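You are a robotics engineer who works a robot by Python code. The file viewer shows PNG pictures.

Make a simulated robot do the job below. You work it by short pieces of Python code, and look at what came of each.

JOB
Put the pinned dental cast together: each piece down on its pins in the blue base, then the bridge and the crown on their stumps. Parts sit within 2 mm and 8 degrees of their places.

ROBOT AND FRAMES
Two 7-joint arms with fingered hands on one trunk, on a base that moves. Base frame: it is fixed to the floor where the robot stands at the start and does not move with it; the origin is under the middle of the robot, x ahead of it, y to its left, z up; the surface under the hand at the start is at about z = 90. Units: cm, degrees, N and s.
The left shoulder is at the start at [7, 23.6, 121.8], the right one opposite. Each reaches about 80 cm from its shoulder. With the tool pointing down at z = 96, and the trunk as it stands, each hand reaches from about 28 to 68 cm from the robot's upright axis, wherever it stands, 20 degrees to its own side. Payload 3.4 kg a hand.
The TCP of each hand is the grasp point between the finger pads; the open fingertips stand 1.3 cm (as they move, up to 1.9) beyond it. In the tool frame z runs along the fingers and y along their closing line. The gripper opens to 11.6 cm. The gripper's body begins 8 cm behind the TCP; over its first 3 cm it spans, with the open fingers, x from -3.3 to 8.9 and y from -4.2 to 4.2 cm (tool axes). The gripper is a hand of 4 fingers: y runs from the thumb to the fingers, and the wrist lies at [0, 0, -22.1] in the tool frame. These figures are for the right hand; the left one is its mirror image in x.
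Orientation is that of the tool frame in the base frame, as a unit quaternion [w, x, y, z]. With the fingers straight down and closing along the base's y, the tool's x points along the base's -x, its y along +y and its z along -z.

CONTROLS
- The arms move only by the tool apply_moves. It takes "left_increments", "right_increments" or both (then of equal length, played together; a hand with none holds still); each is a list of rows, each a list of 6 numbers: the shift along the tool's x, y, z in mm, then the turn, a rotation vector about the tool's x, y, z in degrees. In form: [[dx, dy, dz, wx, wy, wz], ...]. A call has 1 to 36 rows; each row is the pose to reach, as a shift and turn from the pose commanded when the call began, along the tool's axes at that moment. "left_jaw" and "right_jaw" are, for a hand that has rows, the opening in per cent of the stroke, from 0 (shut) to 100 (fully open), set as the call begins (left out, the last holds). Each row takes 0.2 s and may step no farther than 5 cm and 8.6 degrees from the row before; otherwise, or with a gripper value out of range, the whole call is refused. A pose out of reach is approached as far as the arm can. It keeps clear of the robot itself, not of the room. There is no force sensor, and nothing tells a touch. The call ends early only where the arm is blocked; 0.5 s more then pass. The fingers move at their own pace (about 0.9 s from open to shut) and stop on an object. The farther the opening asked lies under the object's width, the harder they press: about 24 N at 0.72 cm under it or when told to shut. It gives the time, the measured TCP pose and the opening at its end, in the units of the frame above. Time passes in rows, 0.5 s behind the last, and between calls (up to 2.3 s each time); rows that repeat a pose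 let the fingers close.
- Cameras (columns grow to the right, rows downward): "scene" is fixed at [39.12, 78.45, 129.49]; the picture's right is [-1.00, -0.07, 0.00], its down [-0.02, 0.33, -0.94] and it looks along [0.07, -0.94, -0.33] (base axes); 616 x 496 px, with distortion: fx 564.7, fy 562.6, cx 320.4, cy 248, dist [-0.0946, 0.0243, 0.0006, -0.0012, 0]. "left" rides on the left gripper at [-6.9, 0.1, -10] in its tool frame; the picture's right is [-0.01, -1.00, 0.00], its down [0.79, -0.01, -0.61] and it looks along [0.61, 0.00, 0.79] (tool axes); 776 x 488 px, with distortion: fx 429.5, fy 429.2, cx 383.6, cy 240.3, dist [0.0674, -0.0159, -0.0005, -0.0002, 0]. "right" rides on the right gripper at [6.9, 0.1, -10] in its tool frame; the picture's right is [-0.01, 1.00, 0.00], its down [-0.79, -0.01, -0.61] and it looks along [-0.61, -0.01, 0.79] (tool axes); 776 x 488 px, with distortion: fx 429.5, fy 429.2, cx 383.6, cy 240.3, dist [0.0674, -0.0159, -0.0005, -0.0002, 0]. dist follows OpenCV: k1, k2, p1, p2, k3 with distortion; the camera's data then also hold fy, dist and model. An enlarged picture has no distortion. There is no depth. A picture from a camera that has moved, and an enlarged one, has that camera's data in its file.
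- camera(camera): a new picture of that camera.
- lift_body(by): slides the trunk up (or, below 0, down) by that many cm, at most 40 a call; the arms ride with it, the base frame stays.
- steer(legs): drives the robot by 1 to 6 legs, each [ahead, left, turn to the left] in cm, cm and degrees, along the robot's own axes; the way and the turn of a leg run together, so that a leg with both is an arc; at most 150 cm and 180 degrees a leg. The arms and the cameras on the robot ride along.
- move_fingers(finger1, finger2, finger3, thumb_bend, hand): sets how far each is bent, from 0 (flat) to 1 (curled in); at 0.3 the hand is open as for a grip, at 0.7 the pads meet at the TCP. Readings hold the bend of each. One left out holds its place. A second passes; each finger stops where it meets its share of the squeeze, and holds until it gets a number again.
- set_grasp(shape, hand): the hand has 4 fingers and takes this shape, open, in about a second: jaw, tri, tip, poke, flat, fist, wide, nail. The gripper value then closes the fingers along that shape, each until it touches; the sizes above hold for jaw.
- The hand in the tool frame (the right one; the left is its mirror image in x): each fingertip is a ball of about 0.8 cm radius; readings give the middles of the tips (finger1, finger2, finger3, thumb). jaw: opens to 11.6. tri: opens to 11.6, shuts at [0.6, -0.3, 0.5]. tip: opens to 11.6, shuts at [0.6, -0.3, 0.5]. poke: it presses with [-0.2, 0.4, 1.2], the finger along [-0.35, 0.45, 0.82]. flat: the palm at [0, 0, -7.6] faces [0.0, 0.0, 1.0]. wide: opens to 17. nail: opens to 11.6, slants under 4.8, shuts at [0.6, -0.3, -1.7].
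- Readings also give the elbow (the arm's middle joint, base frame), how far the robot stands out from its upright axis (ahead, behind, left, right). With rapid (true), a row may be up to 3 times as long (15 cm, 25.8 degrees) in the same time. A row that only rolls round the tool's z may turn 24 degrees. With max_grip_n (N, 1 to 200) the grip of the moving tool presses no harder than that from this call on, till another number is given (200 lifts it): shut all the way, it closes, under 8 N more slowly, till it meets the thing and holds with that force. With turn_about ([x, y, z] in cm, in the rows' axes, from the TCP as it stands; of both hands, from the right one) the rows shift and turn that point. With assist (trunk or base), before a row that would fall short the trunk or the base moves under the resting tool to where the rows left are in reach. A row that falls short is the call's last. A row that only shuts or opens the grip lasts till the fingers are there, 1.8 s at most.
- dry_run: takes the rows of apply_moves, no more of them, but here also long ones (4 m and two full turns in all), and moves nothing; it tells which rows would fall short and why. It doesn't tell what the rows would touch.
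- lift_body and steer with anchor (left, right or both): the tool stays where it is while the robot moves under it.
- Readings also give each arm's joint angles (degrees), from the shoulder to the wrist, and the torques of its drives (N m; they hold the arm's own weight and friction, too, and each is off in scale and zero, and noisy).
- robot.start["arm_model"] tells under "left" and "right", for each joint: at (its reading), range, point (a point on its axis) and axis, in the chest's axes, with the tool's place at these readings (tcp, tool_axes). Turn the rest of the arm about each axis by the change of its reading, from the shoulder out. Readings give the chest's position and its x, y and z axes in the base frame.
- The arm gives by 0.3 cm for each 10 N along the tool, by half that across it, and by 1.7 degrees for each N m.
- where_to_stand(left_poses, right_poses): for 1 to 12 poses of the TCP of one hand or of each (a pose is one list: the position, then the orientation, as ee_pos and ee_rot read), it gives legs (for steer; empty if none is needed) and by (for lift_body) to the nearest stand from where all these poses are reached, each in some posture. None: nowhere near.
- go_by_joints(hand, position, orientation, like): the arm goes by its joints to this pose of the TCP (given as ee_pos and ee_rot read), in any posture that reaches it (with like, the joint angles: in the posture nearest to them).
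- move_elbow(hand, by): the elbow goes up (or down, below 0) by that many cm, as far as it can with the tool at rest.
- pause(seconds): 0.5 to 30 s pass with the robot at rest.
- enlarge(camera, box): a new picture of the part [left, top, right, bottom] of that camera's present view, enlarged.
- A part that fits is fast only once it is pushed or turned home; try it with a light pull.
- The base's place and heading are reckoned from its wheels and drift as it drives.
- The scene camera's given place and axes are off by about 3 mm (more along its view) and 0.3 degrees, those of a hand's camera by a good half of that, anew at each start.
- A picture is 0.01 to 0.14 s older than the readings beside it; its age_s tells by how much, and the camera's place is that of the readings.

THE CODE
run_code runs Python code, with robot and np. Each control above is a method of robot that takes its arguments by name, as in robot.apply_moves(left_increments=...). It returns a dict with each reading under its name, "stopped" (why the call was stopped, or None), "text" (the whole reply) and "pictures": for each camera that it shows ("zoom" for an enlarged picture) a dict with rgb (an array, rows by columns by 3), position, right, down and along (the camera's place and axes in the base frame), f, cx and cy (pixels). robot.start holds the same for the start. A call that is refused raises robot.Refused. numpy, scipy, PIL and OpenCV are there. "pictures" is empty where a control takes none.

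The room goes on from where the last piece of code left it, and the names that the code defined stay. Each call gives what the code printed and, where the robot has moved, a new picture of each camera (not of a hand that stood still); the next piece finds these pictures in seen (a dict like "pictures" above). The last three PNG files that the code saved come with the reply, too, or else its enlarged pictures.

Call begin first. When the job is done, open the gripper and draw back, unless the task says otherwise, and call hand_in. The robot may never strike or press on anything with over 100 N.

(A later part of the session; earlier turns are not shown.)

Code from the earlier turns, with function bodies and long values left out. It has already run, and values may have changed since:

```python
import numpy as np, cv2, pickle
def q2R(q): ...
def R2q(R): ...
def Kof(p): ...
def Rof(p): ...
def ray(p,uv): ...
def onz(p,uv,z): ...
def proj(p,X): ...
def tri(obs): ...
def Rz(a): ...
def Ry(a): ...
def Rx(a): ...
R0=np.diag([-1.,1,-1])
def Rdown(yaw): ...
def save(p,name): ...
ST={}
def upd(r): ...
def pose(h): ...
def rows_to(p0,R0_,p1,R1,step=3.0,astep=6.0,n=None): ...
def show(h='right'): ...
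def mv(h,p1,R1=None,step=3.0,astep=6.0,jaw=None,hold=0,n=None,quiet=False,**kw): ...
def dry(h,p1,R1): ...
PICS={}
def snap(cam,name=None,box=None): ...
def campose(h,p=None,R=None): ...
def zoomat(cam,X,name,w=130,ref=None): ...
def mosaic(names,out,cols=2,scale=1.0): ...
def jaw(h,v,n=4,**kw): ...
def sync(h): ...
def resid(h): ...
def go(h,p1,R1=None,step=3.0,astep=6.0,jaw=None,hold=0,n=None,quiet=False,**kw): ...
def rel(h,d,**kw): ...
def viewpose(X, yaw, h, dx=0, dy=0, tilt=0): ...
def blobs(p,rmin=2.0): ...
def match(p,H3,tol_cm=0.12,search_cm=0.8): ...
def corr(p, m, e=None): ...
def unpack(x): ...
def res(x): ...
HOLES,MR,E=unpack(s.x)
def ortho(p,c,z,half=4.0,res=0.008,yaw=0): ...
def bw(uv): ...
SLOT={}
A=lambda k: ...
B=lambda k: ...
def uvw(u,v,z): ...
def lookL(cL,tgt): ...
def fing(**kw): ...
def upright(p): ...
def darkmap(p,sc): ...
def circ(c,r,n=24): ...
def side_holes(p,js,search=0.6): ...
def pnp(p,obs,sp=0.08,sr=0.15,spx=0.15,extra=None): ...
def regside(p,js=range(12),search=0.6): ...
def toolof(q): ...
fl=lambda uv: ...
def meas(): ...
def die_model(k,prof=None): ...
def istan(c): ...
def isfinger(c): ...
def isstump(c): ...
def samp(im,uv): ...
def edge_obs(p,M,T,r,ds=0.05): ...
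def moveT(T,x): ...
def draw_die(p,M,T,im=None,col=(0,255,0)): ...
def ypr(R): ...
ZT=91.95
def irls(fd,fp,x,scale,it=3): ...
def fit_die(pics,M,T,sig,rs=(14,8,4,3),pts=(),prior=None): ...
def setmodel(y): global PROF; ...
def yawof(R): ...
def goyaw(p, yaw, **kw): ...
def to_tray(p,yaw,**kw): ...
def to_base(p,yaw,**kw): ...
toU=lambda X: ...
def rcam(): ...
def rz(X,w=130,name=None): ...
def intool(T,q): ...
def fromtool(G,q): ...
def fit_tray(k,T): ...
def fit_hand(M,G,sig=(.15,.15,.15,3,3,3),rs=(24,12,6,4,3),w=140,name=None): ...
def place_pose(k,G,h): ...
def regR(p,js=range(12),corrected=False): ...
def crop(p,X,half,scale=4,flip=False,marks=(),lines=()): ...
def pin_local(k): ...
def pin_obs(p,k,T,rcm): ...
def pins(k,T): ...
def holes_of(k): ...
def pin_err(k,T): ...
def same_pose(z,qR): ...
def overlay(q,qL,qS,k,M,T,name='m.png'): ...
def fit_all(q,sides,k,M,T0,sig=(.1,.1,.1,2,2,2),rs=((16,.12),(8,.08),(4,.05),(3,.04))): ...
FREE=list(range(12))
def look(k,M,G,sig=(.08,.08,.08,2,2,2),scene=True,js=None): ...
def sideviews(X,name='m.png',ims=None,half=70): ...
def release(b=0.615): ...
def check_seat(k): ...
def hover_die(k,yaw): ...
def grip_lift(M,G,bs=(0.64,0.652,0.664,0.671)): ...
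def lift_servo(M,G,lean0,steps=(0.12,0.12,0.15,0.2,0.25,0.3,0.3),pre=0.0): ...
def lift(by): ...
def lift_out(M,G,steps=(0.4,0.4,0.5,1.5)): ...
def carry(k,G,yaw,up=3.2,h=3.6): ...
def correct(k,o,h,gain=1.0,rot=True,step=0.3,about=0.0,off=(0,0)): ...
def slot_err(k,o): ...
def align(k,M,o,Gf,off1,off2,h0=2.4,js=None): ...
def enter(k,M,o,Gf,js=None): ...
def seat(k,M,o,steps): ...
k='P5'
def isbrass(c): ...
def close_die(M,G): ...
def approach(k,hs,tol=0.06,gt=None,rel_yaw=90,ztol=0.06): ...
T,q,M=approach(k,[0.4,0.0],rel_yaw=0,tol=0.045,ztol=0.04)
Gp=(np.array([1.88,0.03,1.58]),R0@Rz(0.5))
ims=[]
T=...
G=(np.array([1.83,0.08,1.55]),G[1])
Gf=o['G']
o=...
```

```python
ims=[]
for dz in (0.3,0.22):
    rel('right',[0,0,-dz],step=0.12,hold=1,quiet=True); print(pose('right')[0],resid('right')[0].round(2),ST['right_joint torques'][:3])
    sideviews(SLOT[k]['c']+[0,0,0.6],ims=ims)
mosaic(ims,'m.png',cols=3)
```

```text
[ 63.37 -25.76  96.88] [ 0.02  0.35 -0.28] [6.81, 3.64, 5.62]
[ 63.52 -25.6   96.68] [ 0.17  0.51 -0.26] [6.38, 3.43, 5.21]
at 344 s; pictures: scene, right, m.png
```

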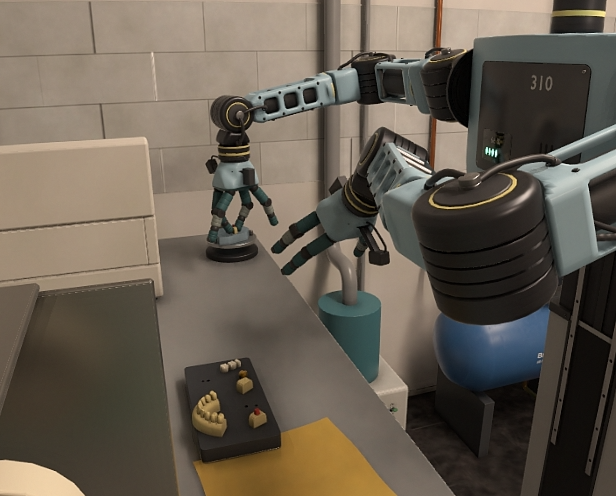

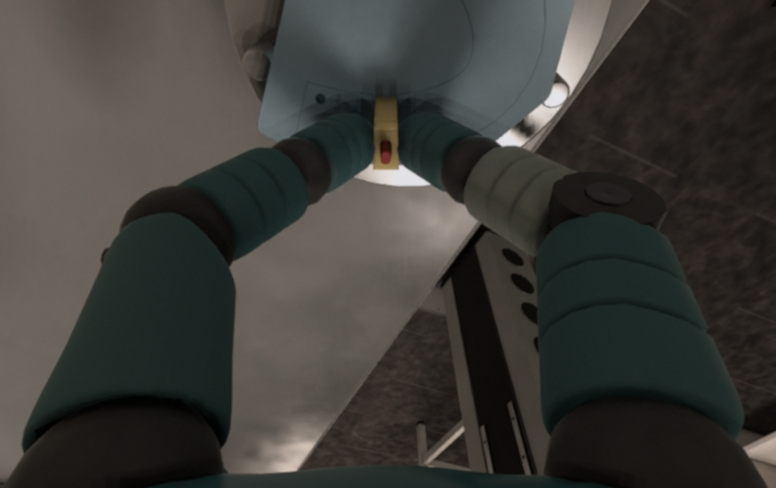

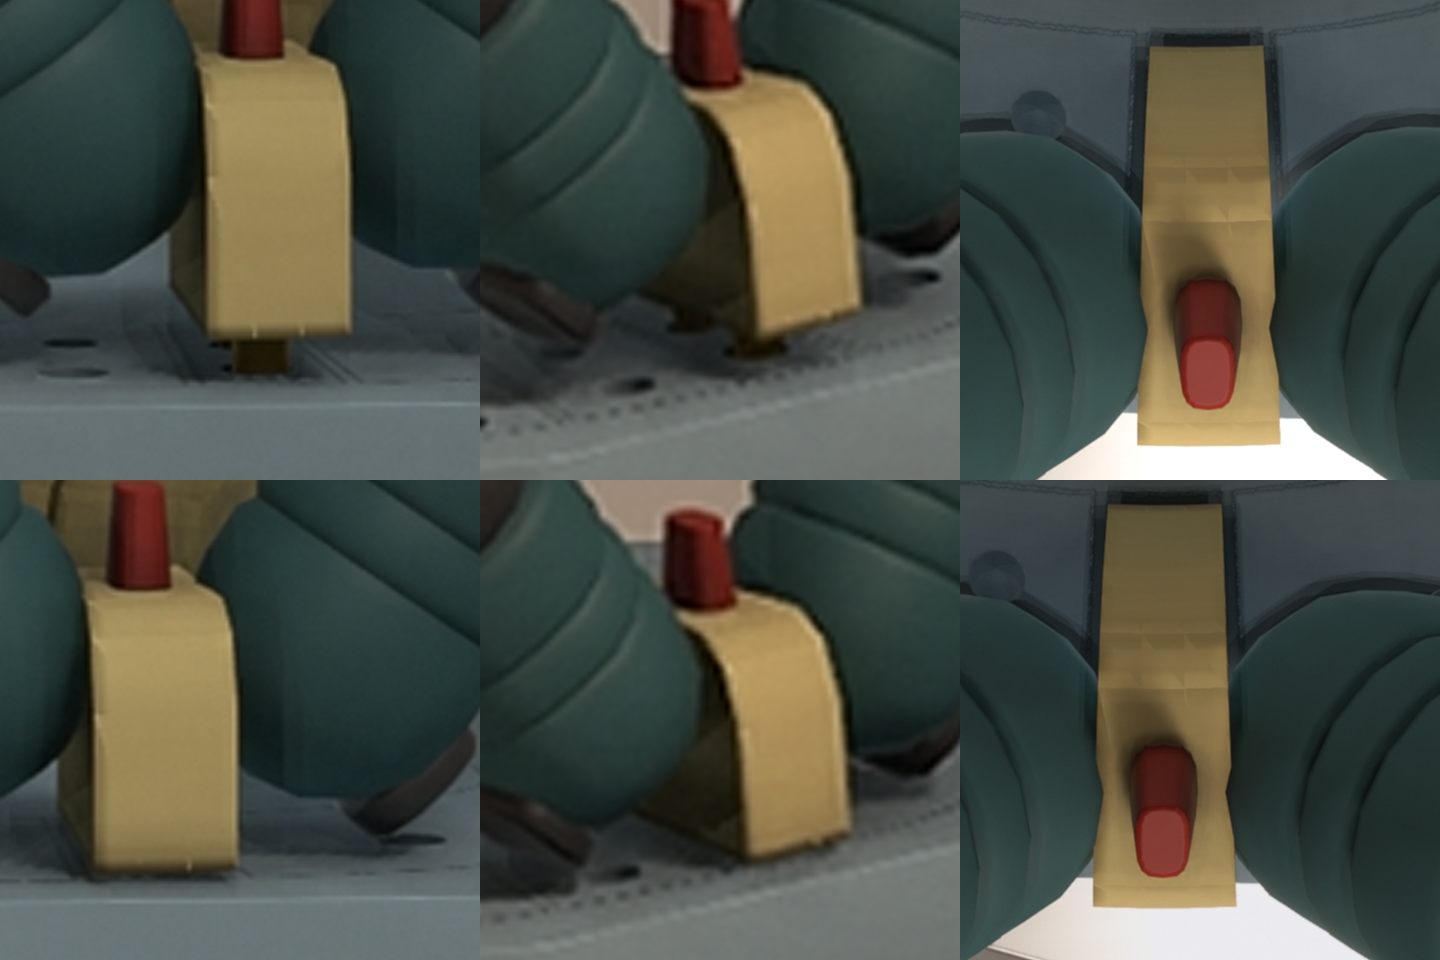

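```python
rel('right',[0,0,-0.05],quiet=True,hold=1)
fing(finger1=0.678,thumb_bend=0.678); fing(finger1=0.655,thumb_bend=0.655); fing(finger1=0.635,thumb_bend=0.635)
rel('right',[0,0,3.0],step=0.5,quiet=True)
for j in holes_of(k): FREE.remove(j)
check_seat(k)
```

```text
tips [[1.94, 1.32, 0.39], [-1.89, 7.55, 0.11], [-1.98, -7.5, 0.15], [1.87, -1.29, 0.38]] bend [0.67, 0.21, 0.21, 0.66] w 1.14
tips [[1.88, 1.66, 0.39], [-1.89, 7.55, 0.11], [-1.98, -7.5, 0.15], [1.84, -1.48, 0.45]] bend [0.65, 0.21, 0.21, 0.65] w 1.53
tips [[1.82, 1.87, 0.39], [-1.89, 7.55, 0.11], [-1.98, -7.5, 0.15], [1.88, -1.79, 0.37]] bend [0.63, 0.21, 0.21, 0.63] w 2.15
P5 off [-0.008  0.036 -0.007] [-0.01 -0.05 -0.  ] 8 102 ['AL', 'M6b', 'M6s', 'M7b', 'M7s'] [ 0.058 -0.02   0.004 -0.016 -0.017 -0.07 ]
at 349 s; pictures: scene, right, m.png
```

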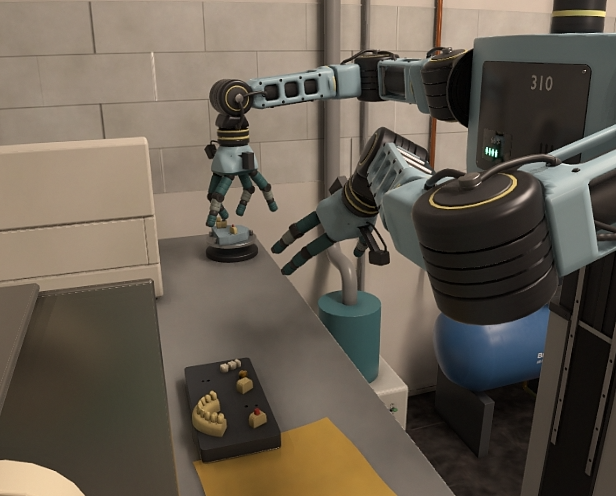

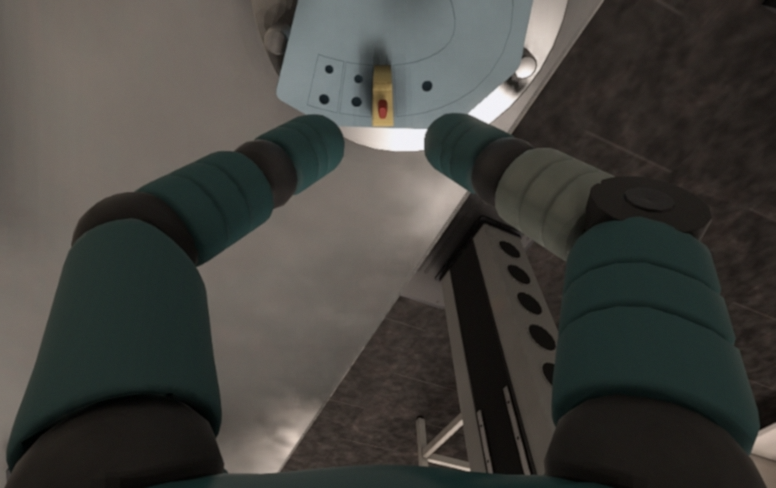

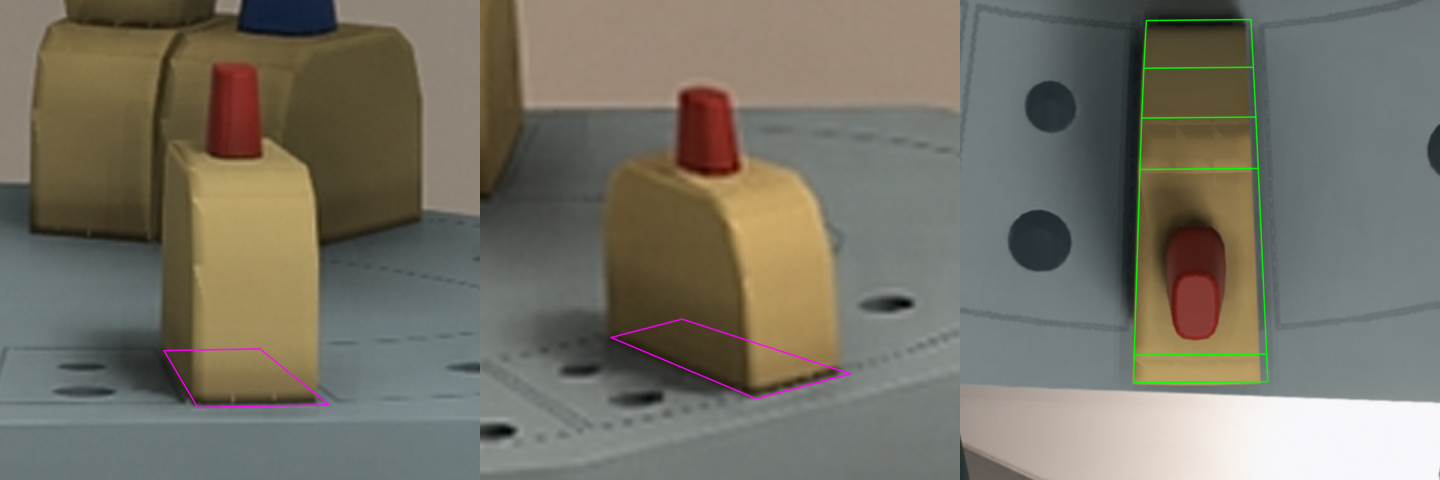

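```python
k='M6'; GT=np.array([1.9,0,1.52])
rel('right',[0,0,3],quiet=True)
fing(finger1=0.622,thumb_bend=0.622,finger2=0.0,finger3=0.0)
hover_die(k,144)
T,q,M=approach(k,[2.0],tol=0.08)
pt,Rt=pose('right'); print([toU(pt+Rt@np.array(t)).round(1).tolist() for t in ST['right_fingertips']])
tz=corr(PICS['t0z'],MR)
print('arch corners',toU(onz(tz,np.array([(425,245),(487,227),(603,221),(659,255)],float),ZT)).round(1).tolist(),'end teeth',toU(onz(tz,np.array([(464,272),(636,267)],float),ZT+2.1)).round(1).tolist())
z=zoomat('scene',T[0]+[1,3,1.5],'S0z',w=150)
```

```text
tips [[1.9, 1.93, 0.43], [-1.93, 9.01, -1.0], [-2.0, -9.22, -1.07], [1.9, -2.05, 0.4]] bend [0.62, 0.02, 0.0, 0.61] w 2.42
right cmd [50.981 24.044 95.97 ] ypr [144.   0.   0.] res [-0.07  0.58 -0.23] [-0.33  0.11 -0.11] w 2.43 J [76.8, 9.5, -85.9, 80.9, -103.2, 90.1, 39.9]
h 2.0 err [-0.01  0.05  0.03] dyaw -0.5 die [52.53 22.89 91.96] 115 152 0.43
[[55.6, -0.6, 95.1], [47.4, -1.0, 96.7], [63.4, 8.5, 96.9], [59.0, 1.5, 95.1]]
arch corners [[61.2, 2.2, 92.0], [60.7, 3.9, 92.0], [60.6, 7.0, 92.0], [61.6, 8.7, 92.0]] end teeth [[61.1, 3.1, 94.0], [61.0, 7.4, 94.0]]
at 360 s; pictures: scene, right, S0z.png
```

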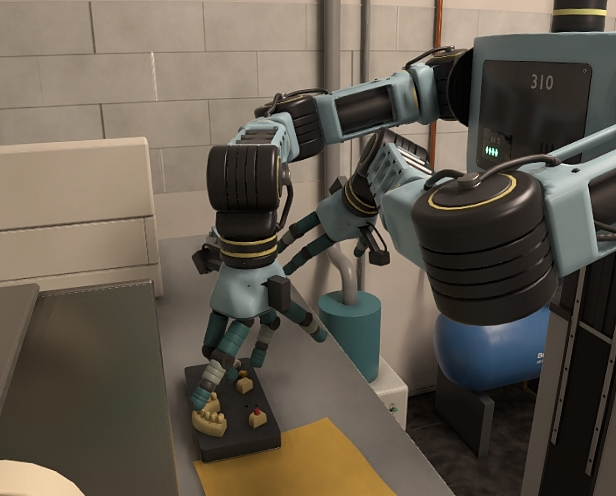

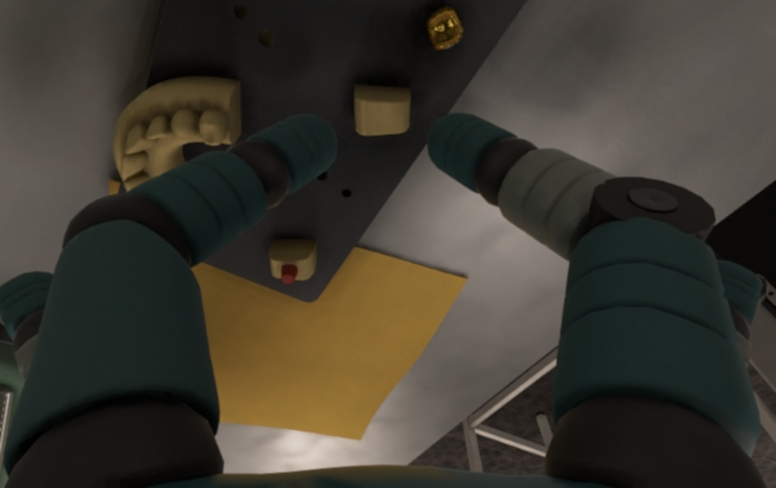

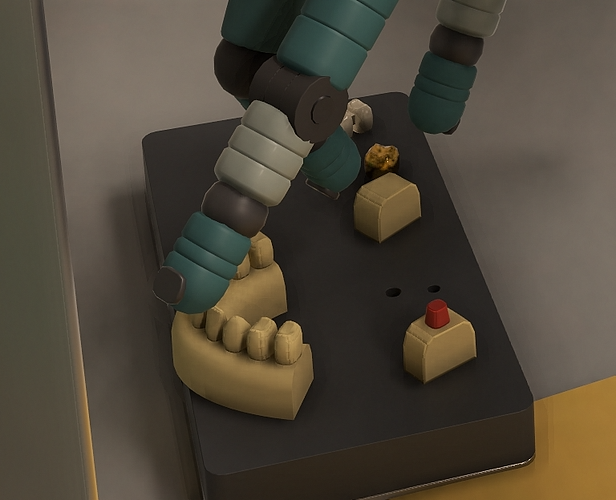

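```python
GT=np.array([1.9,0,1.53])
T,q,M=approach(k,[0.4,0.0],tol=0.04,ztol=0.04); G=intool(T,q); print(G[0]); Gp=G
ims=[draw_die(q,M,T)]
s=G[0][1]/14.5*0.7
for b1,bt in ((0.64,0.64),(0.652,0.652),(0.665,0.662)):
    fing(finger1=b1-s,thumb_bend=bt+s); G,T,q=fit_hand(M,Gp,sig=(.1,.15,.1,1.5,1.5,2),rs=(40,20,10,5,3)); ims.append(draw_die(q,M,T))
mosaic(ims,'m.png',scale=0.8)
```

```text
h 0.4 err [-0.02 -0.01 -0.03] dyaw -0.5 die [52.53 22.93 91.94] 98 160 0.47
h 0.0 err [-0.03 -0.07 -0.01] dyaw 0.0 die [52.57 23.   91.92] 120 161 0.4
[1.919 0.071 1.539]
tips [[1.91, 1.8, 0.36], [-1.92, 9.17, -1.13], [-1.92, -9.45, -1.44], [1.87, -1.78, 0.44]] bend [0.63, 0.0, 0.0, 0.63] w 2.03
in hand [1.908 0.061 1.529] ypr [-89.91   0.16  -0.81] 127 160 0.39
tips [[1.89, 1.67, 0.43], [-1.92, 9.17, -1.13], [-1.92, -9.45, -1.44], [1.89, -1.47, 0.38]] bend [0.64, 0.0, 0.0, 0.65] w 1.66
in hand [1.907 0.06  1.535] ypr [-89.86   0.05  -0.82] 125 135 0.2
tips [[1.97, 1.53, 0.61], [-1.92, 9.17, -1.13], [-1.92, -9.45, -1.44], [1.87, -1.42, 0.64]] bend [0.65, 0.0, 0.0, 0.67] w 1.35
in hand [1.906 0.032 1.63 ] ypr [-89.7    0.09  -0.81] 110 114 0.06
at 368 s; pictures: scene, right, m.png
```

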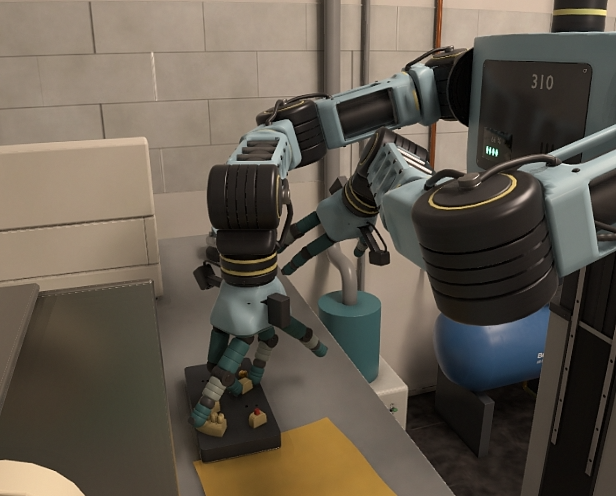

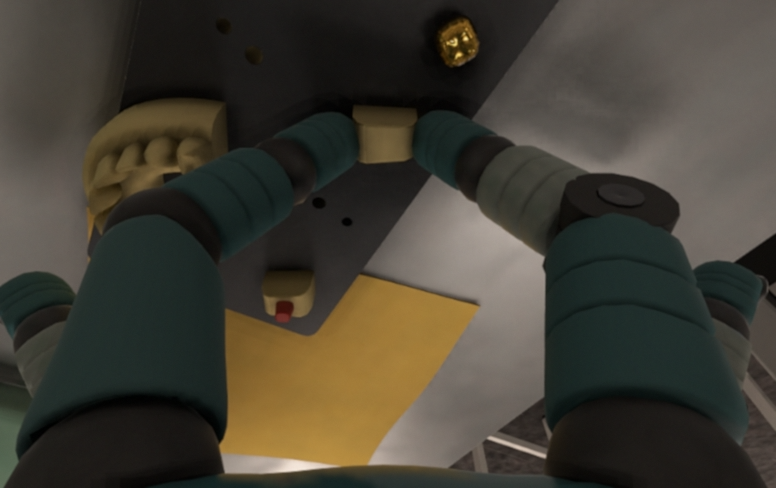

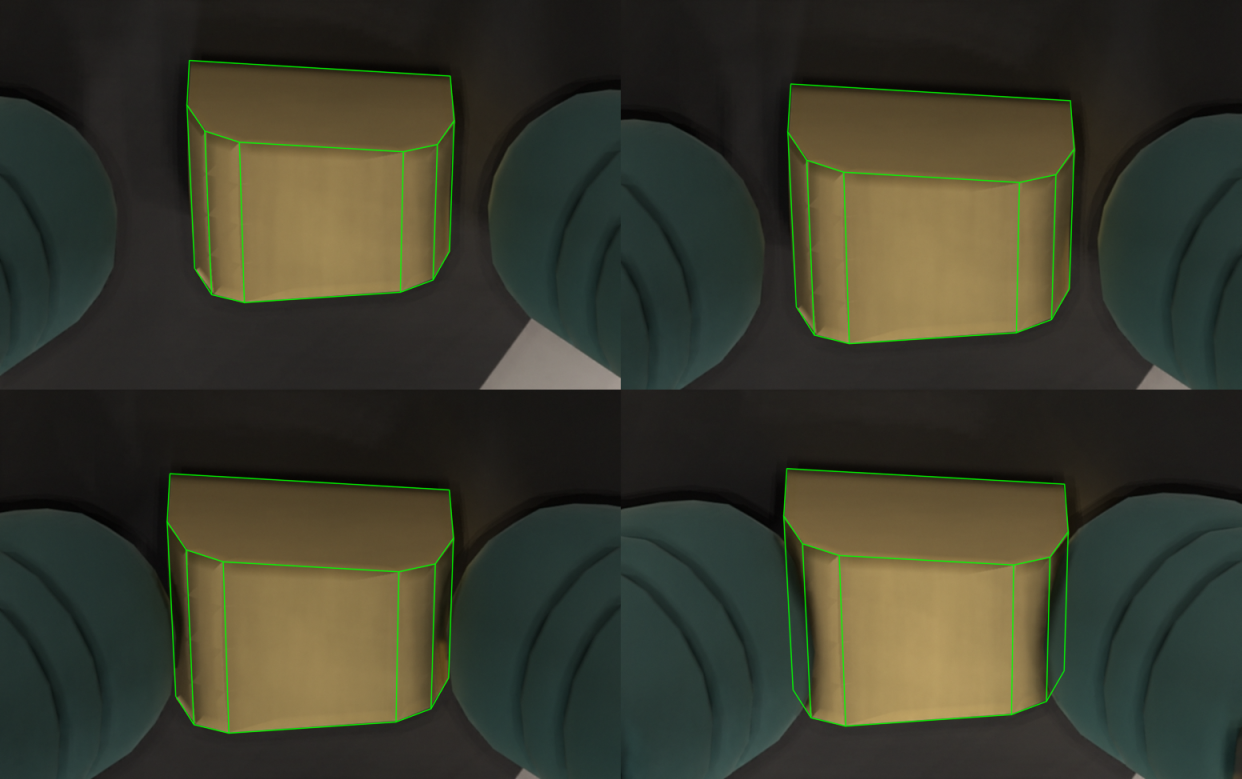

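```python
z=zoomat('scene',T[0]+[1.5,6,1.5],'S1z',w=110)
def lift_out(M,G,steps=(0.4,0.4,0.4,0.5,1.5)):
    Gp=G; tot=0
    for by in steps:
        lift(by); tot+=by; G,T,q=fit_hand(M,Gp,sig=(.1,.1,.15,2,2,2),rs=(30,15,8,4,3))
        if G[0][2]>Gp[0][2]+0.2: print('slipping'); break
    print('lifted',tot,ST['right_fingertips'])
    save(draw_die(q,M,T),'fit.png'); zoomat('scene',T[0]+[0,1,-0.5],'S0z',w=120); return G,T
G,T=lift_out(M,G)
```

```text
in hand [1.905 0.042 1.676] ypr [-89.68   0.54  -0.81] 109 111 0.08
in hand [1.903 0.042 1.681] ypr [-89.68   0.51  -0.77] 109 109 0.08
in hand [1.903 0.042 1.683] ypr [-89.7   0.5  -0.8] 102 106 0.1
in hand [1.901 0.042 1.688] ypr [-89.7    0.47  -0.8 ] 95 95 0.09
in hand [1.9   0.042 1.693] ypr [-89.73   0.42  -0.8 ] 104 105 0.08
lifted 3.2 [[1.97, 1.53, 0.61], [-1.92, 9.17, -1.13], [-1.92, -9.45, -1.44], [1.87, -1.42, 0.64]]
at 372 s; pictures: scene, right, left, S1z.png, fit.png, S0z.png
```

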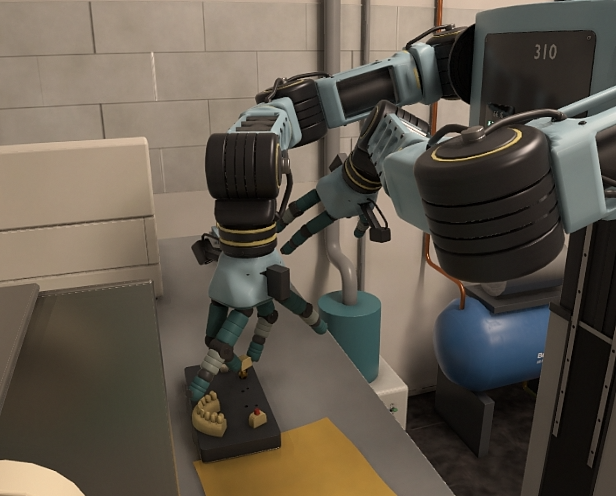

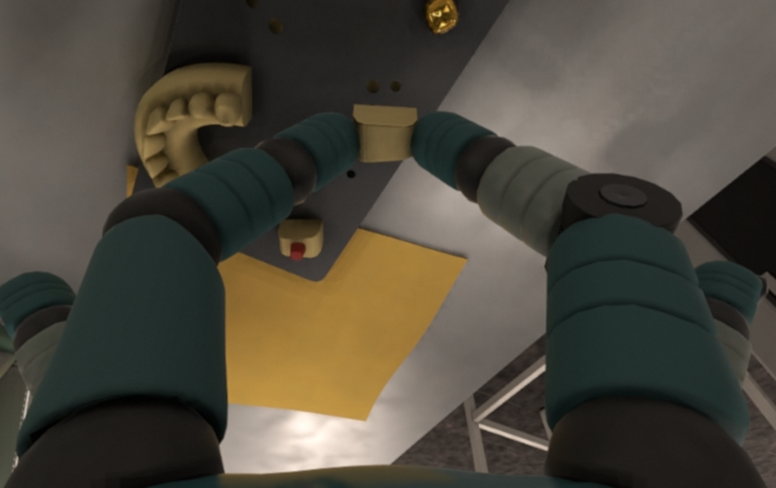

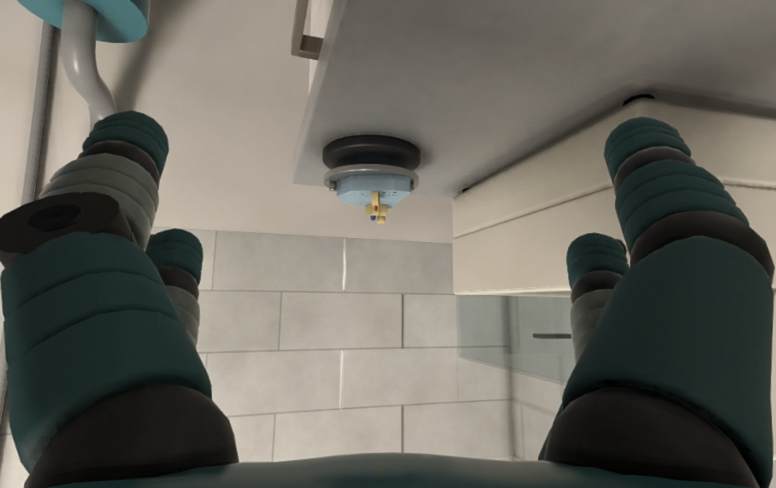

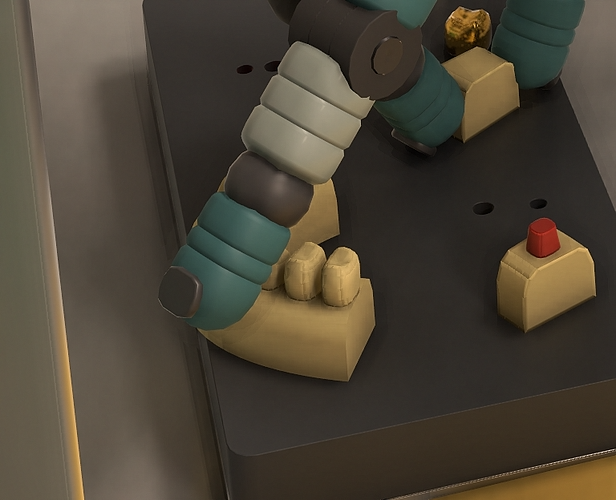

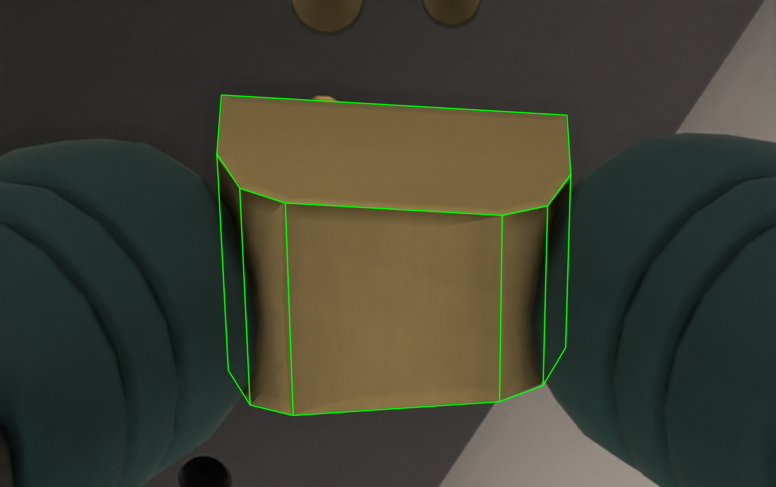

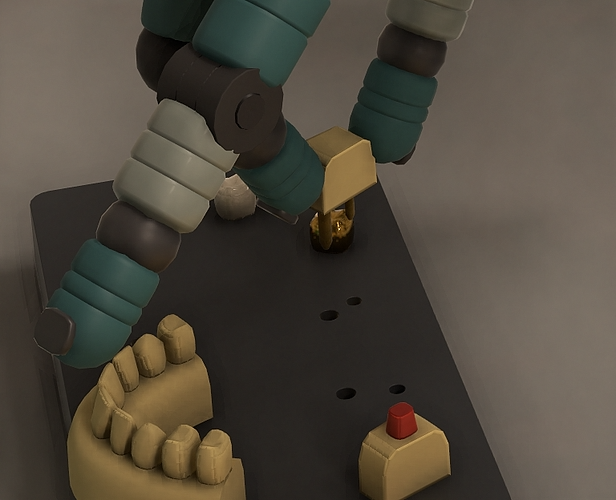

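```python
def carry(k,G,yaw,up=3.2,h=3.6):
    rel('right',[0,0,6],step=1.5,quiet=True); lift(-up)
    p=SLOT[k]['c']+[0,0,h]-Rdown(yaw)@G[0]-resid('right')[0]*[1,1,0]*0.6
    to_base(p,yaw,step=2.2,astep=6)
carry(k,G,221.2)
o=look(k,M,G,(.1,.1,.1,2,2,2)); print(o['inf'])
overlay(o['q'],o['qL'],o['qS'],k,M,o['T'])
```

```text
right cmd [ 63.802 -27.921 100.504] ypr [-138.8    0.     0. ] res [ 0.21  0.36 -0.03] [-0.3   0.13 -0.09] w 1.3 J [69.6, 94.4, -74.0, 100.7, -89.5, 85.4, -101.8]
h 3.61 long [0.169 0.075 2.307] short [0.178 0.084 2.707] ypr [0.92 0.05 0.14] G [1.99 0.05 1.66] n [76, 65, 71] 190 holes 4 [4, 5] rms 0.05 [0.1, 0.27]
{'n': [76, 65, 71], 'inl': 190, 'nuis': array([-1.105, -0.008,  0.059,  0.001]), 'sd': array([0.003, 0.003, 0.002, 0.252, 0.227, 0.247])}
at 384 s; pictures: scene, right, left, m.png
```

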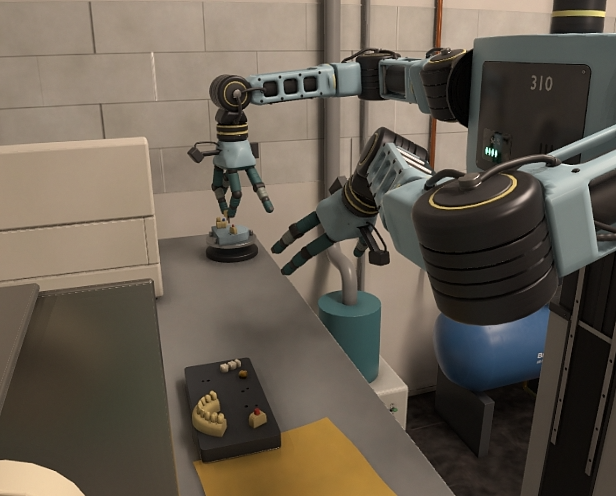

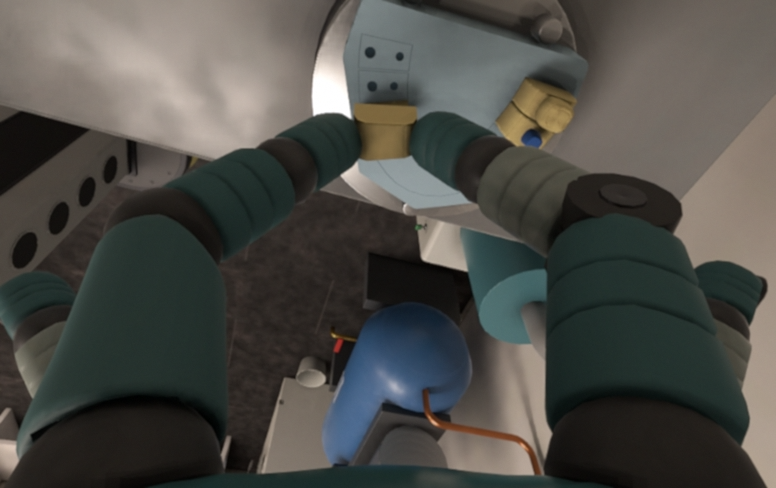

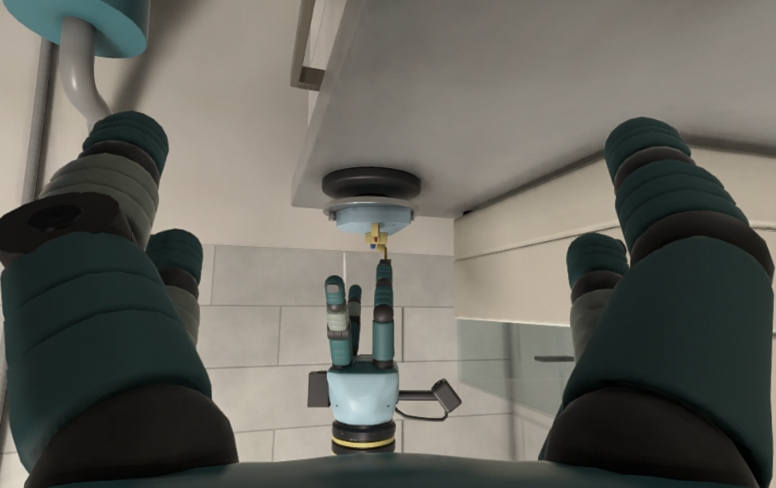

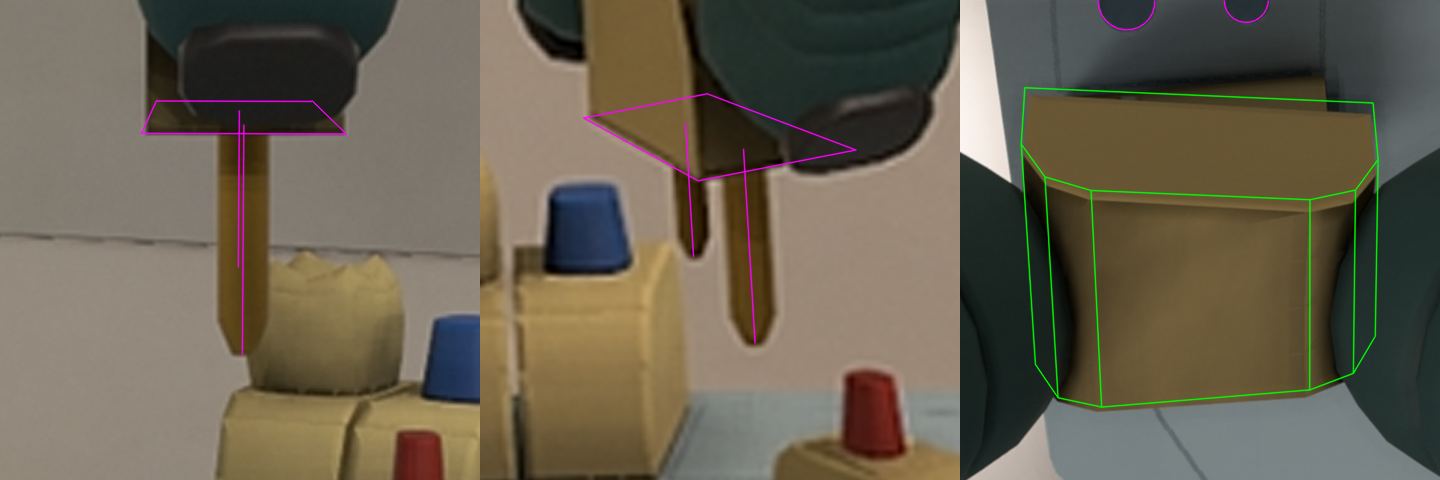

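```python
Gf=(o['G'][0]-[0.03,0,0],o['G'][1])
o=align(k,M,o,Gf,(0,-0.03),(0,-0.015),h0=2.0)
if np.abs(o['e'][:,:2]).max()<0.055: o=enter(k,M,o,Gf)
```

```text
h 1.90 long [-0.005  0.086  0.597] short [-0.011  0.078  0.994] ypr [-0.37 -0.23 -0.68] G [1.99 0.04 1.67] n [44, 72, 65] 134 holes 3 [6, 5] rms 0.12 [0.5, 0.48]
h 1.86 long [-0.005  0.079  0.559] short [-0.013  0.071  0.957] ypr [-0.36 -0.11 -0.91] G [2.   0.05 1.64] n [73, 70, 70] 171 holes 3 [6, 5] rms 0.05 [0.28, 0.46]
h 2.03 long [-0.01  -0.013  0.729] short [-0.017 -0.017  1.132] ypr [-0.21  0.27 -0.74] G [2.01 0.05 1.63] n [69, 66, 71] 161 holes 3 [6, 5] rms 0.04 [0.26, 0.45]
h 1.70 long [ 0.06  -0.017  0.402] short [ 0.058 -0.022  0.796] ypr [ 0.01 -0.46 -0.76] G [2.   0.05 1.62] n [79, 69, 62] 173 holes 3 [6, 5] rms 0.09 [0.45, 0.59]
h 1.49 long [0.03  0.035 0.195] short [0.028 0.031 0.592] ypr [-0.06 -0.25 -0.48] G [2.   0.05 1.63] n [73, 69, 59] 172 holes 3 [6, 6] rms 0.08 [0.38, 0.71]
[[ 0.007 -0.046]
 [ 0.005 -0.042]]
h 0.99 long [ 0.018  0.051 -0.299] short [0.008 0.04  0.088] ypr [-1.11 -0.98 -0.01] G [1.98 0.04 1.59] n [84, 64, 45] 158 holes 3 [4, 5] rms 0.08 [0.85, 0.28]
h 0.67 long [ 0.025  0.023 -0.636] short [ 0.02   0.018 -0.233] ypr [-0.5   0.16 -0.45] G [1.99 0.05 1.56] n [91, 32, 22] 134 holes 3 [6, 5] rms 0.04 [0.48, 0.24]
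at 390 s; pictures: scene, right, m.png, m0.png, m1.png
```

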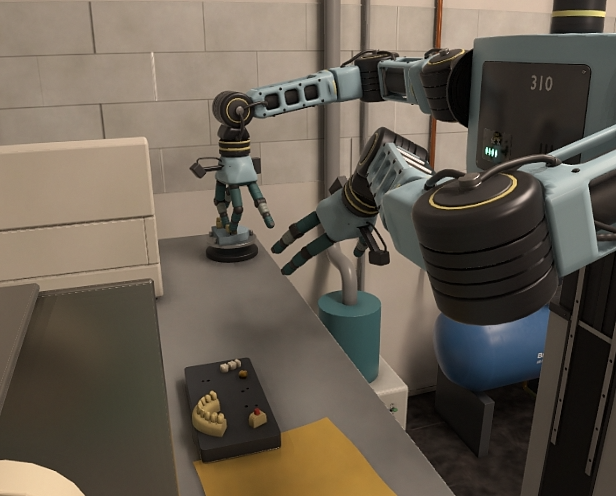

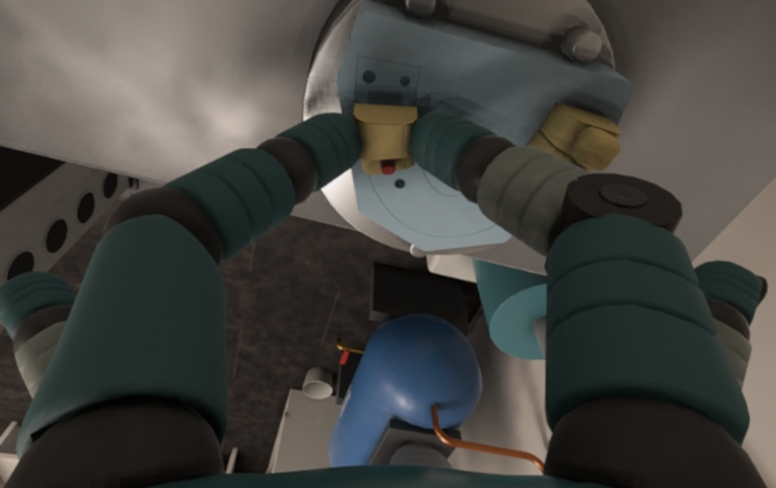

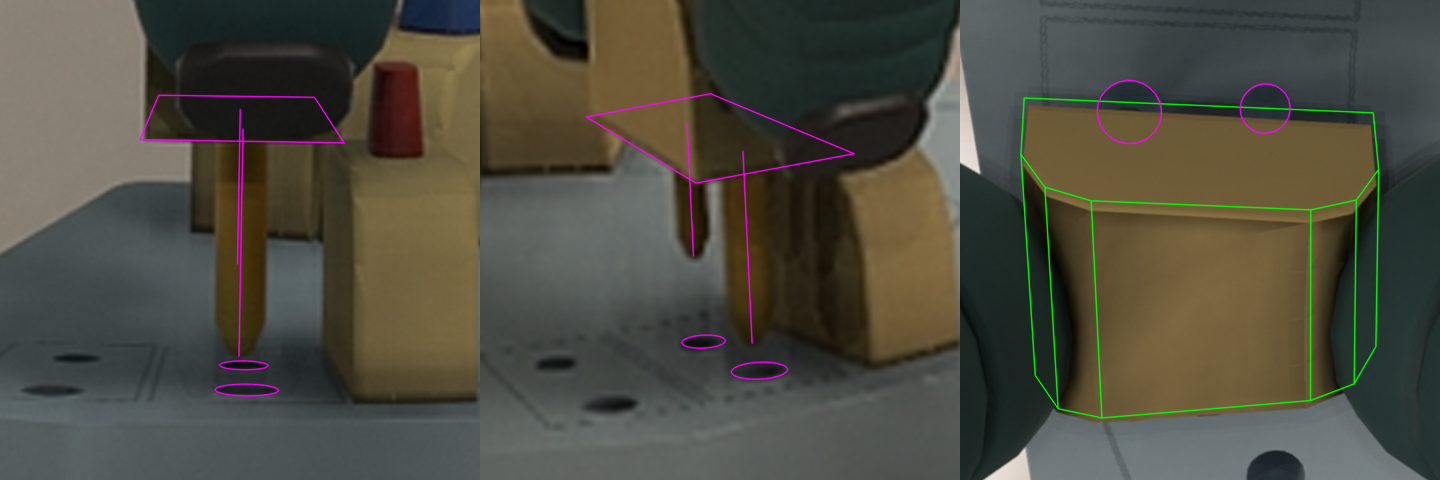

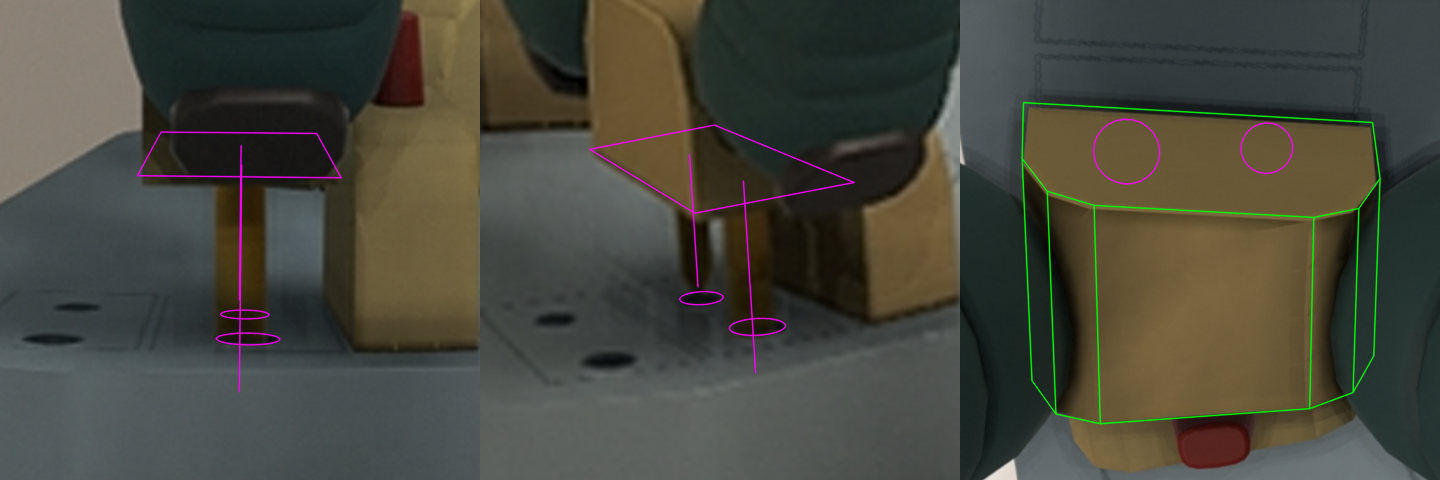

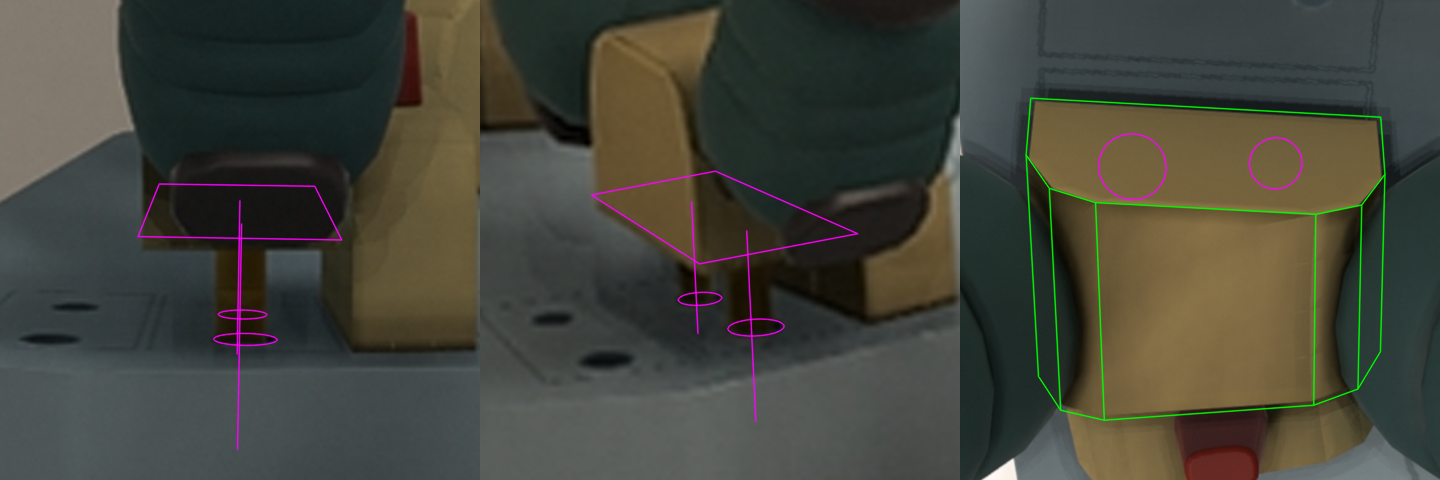

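```python
ims=[]
for dz in (0.35,0.22,0.08):
    rel('right',[0,0,-dz],step=0.12,hold=1,quiet=True); print(pose('right')[0],resid('right')[0].round(2),ST['right_joint torques'][:3])
sideviews(SLOT[k]['c']+[0,0,0.6],'m0.png')
release()
for j in holes_of(k): FREE.remove(j)
check_seat(k)
```

```text
[ 63.83 -27.49  97.03] [ 0.18  0.56 -0.26] [6.19, 5.4, 5.47]
[ 63.82 -27.53  96.82] [ 0.17  0.52 -0.25] [5.54, 4.53, 5.02]
[ 63.83 -27.7   96.77] [ 0.18  0.35 -0.22] [4.46, 4.54, 4.0]
tips [[1.97, 1.7, 0.46], [-1.92, 9.17, -1.13], [-1.92, -9.45, -1.44], [1.94, -1.37, 0.47]] bend [0.64, 0.0, 0.0, 0.65] w 1.64
tips [[1.86, 1.85, 0.37], [-1.92, 9.17, -1.13], [-1.92, -9.45, -1.44], [1.94, -1.7, 0.42]] bend [0.63, 0.0, 0.0, 0.64] w 1.96
tips [[1.9, 2.11, 0.4], [-1.92, 9.17, -1.13], [-1.92, -9.45, -1.44], [1.92, -2.05, 0.48]] bend [0.61, 0.0, 0.0, 0.61] w 2.68
M6 off [-0.043 -0.024 -0.007] [-1.4   0.02  0.2 ] 70 135 ['AL', 'M7b'] [-0.118 -0.03  -0.103  0.015  0.025  0.061]
at 397 s; pictures: scene, right, m0.png, m.png
```

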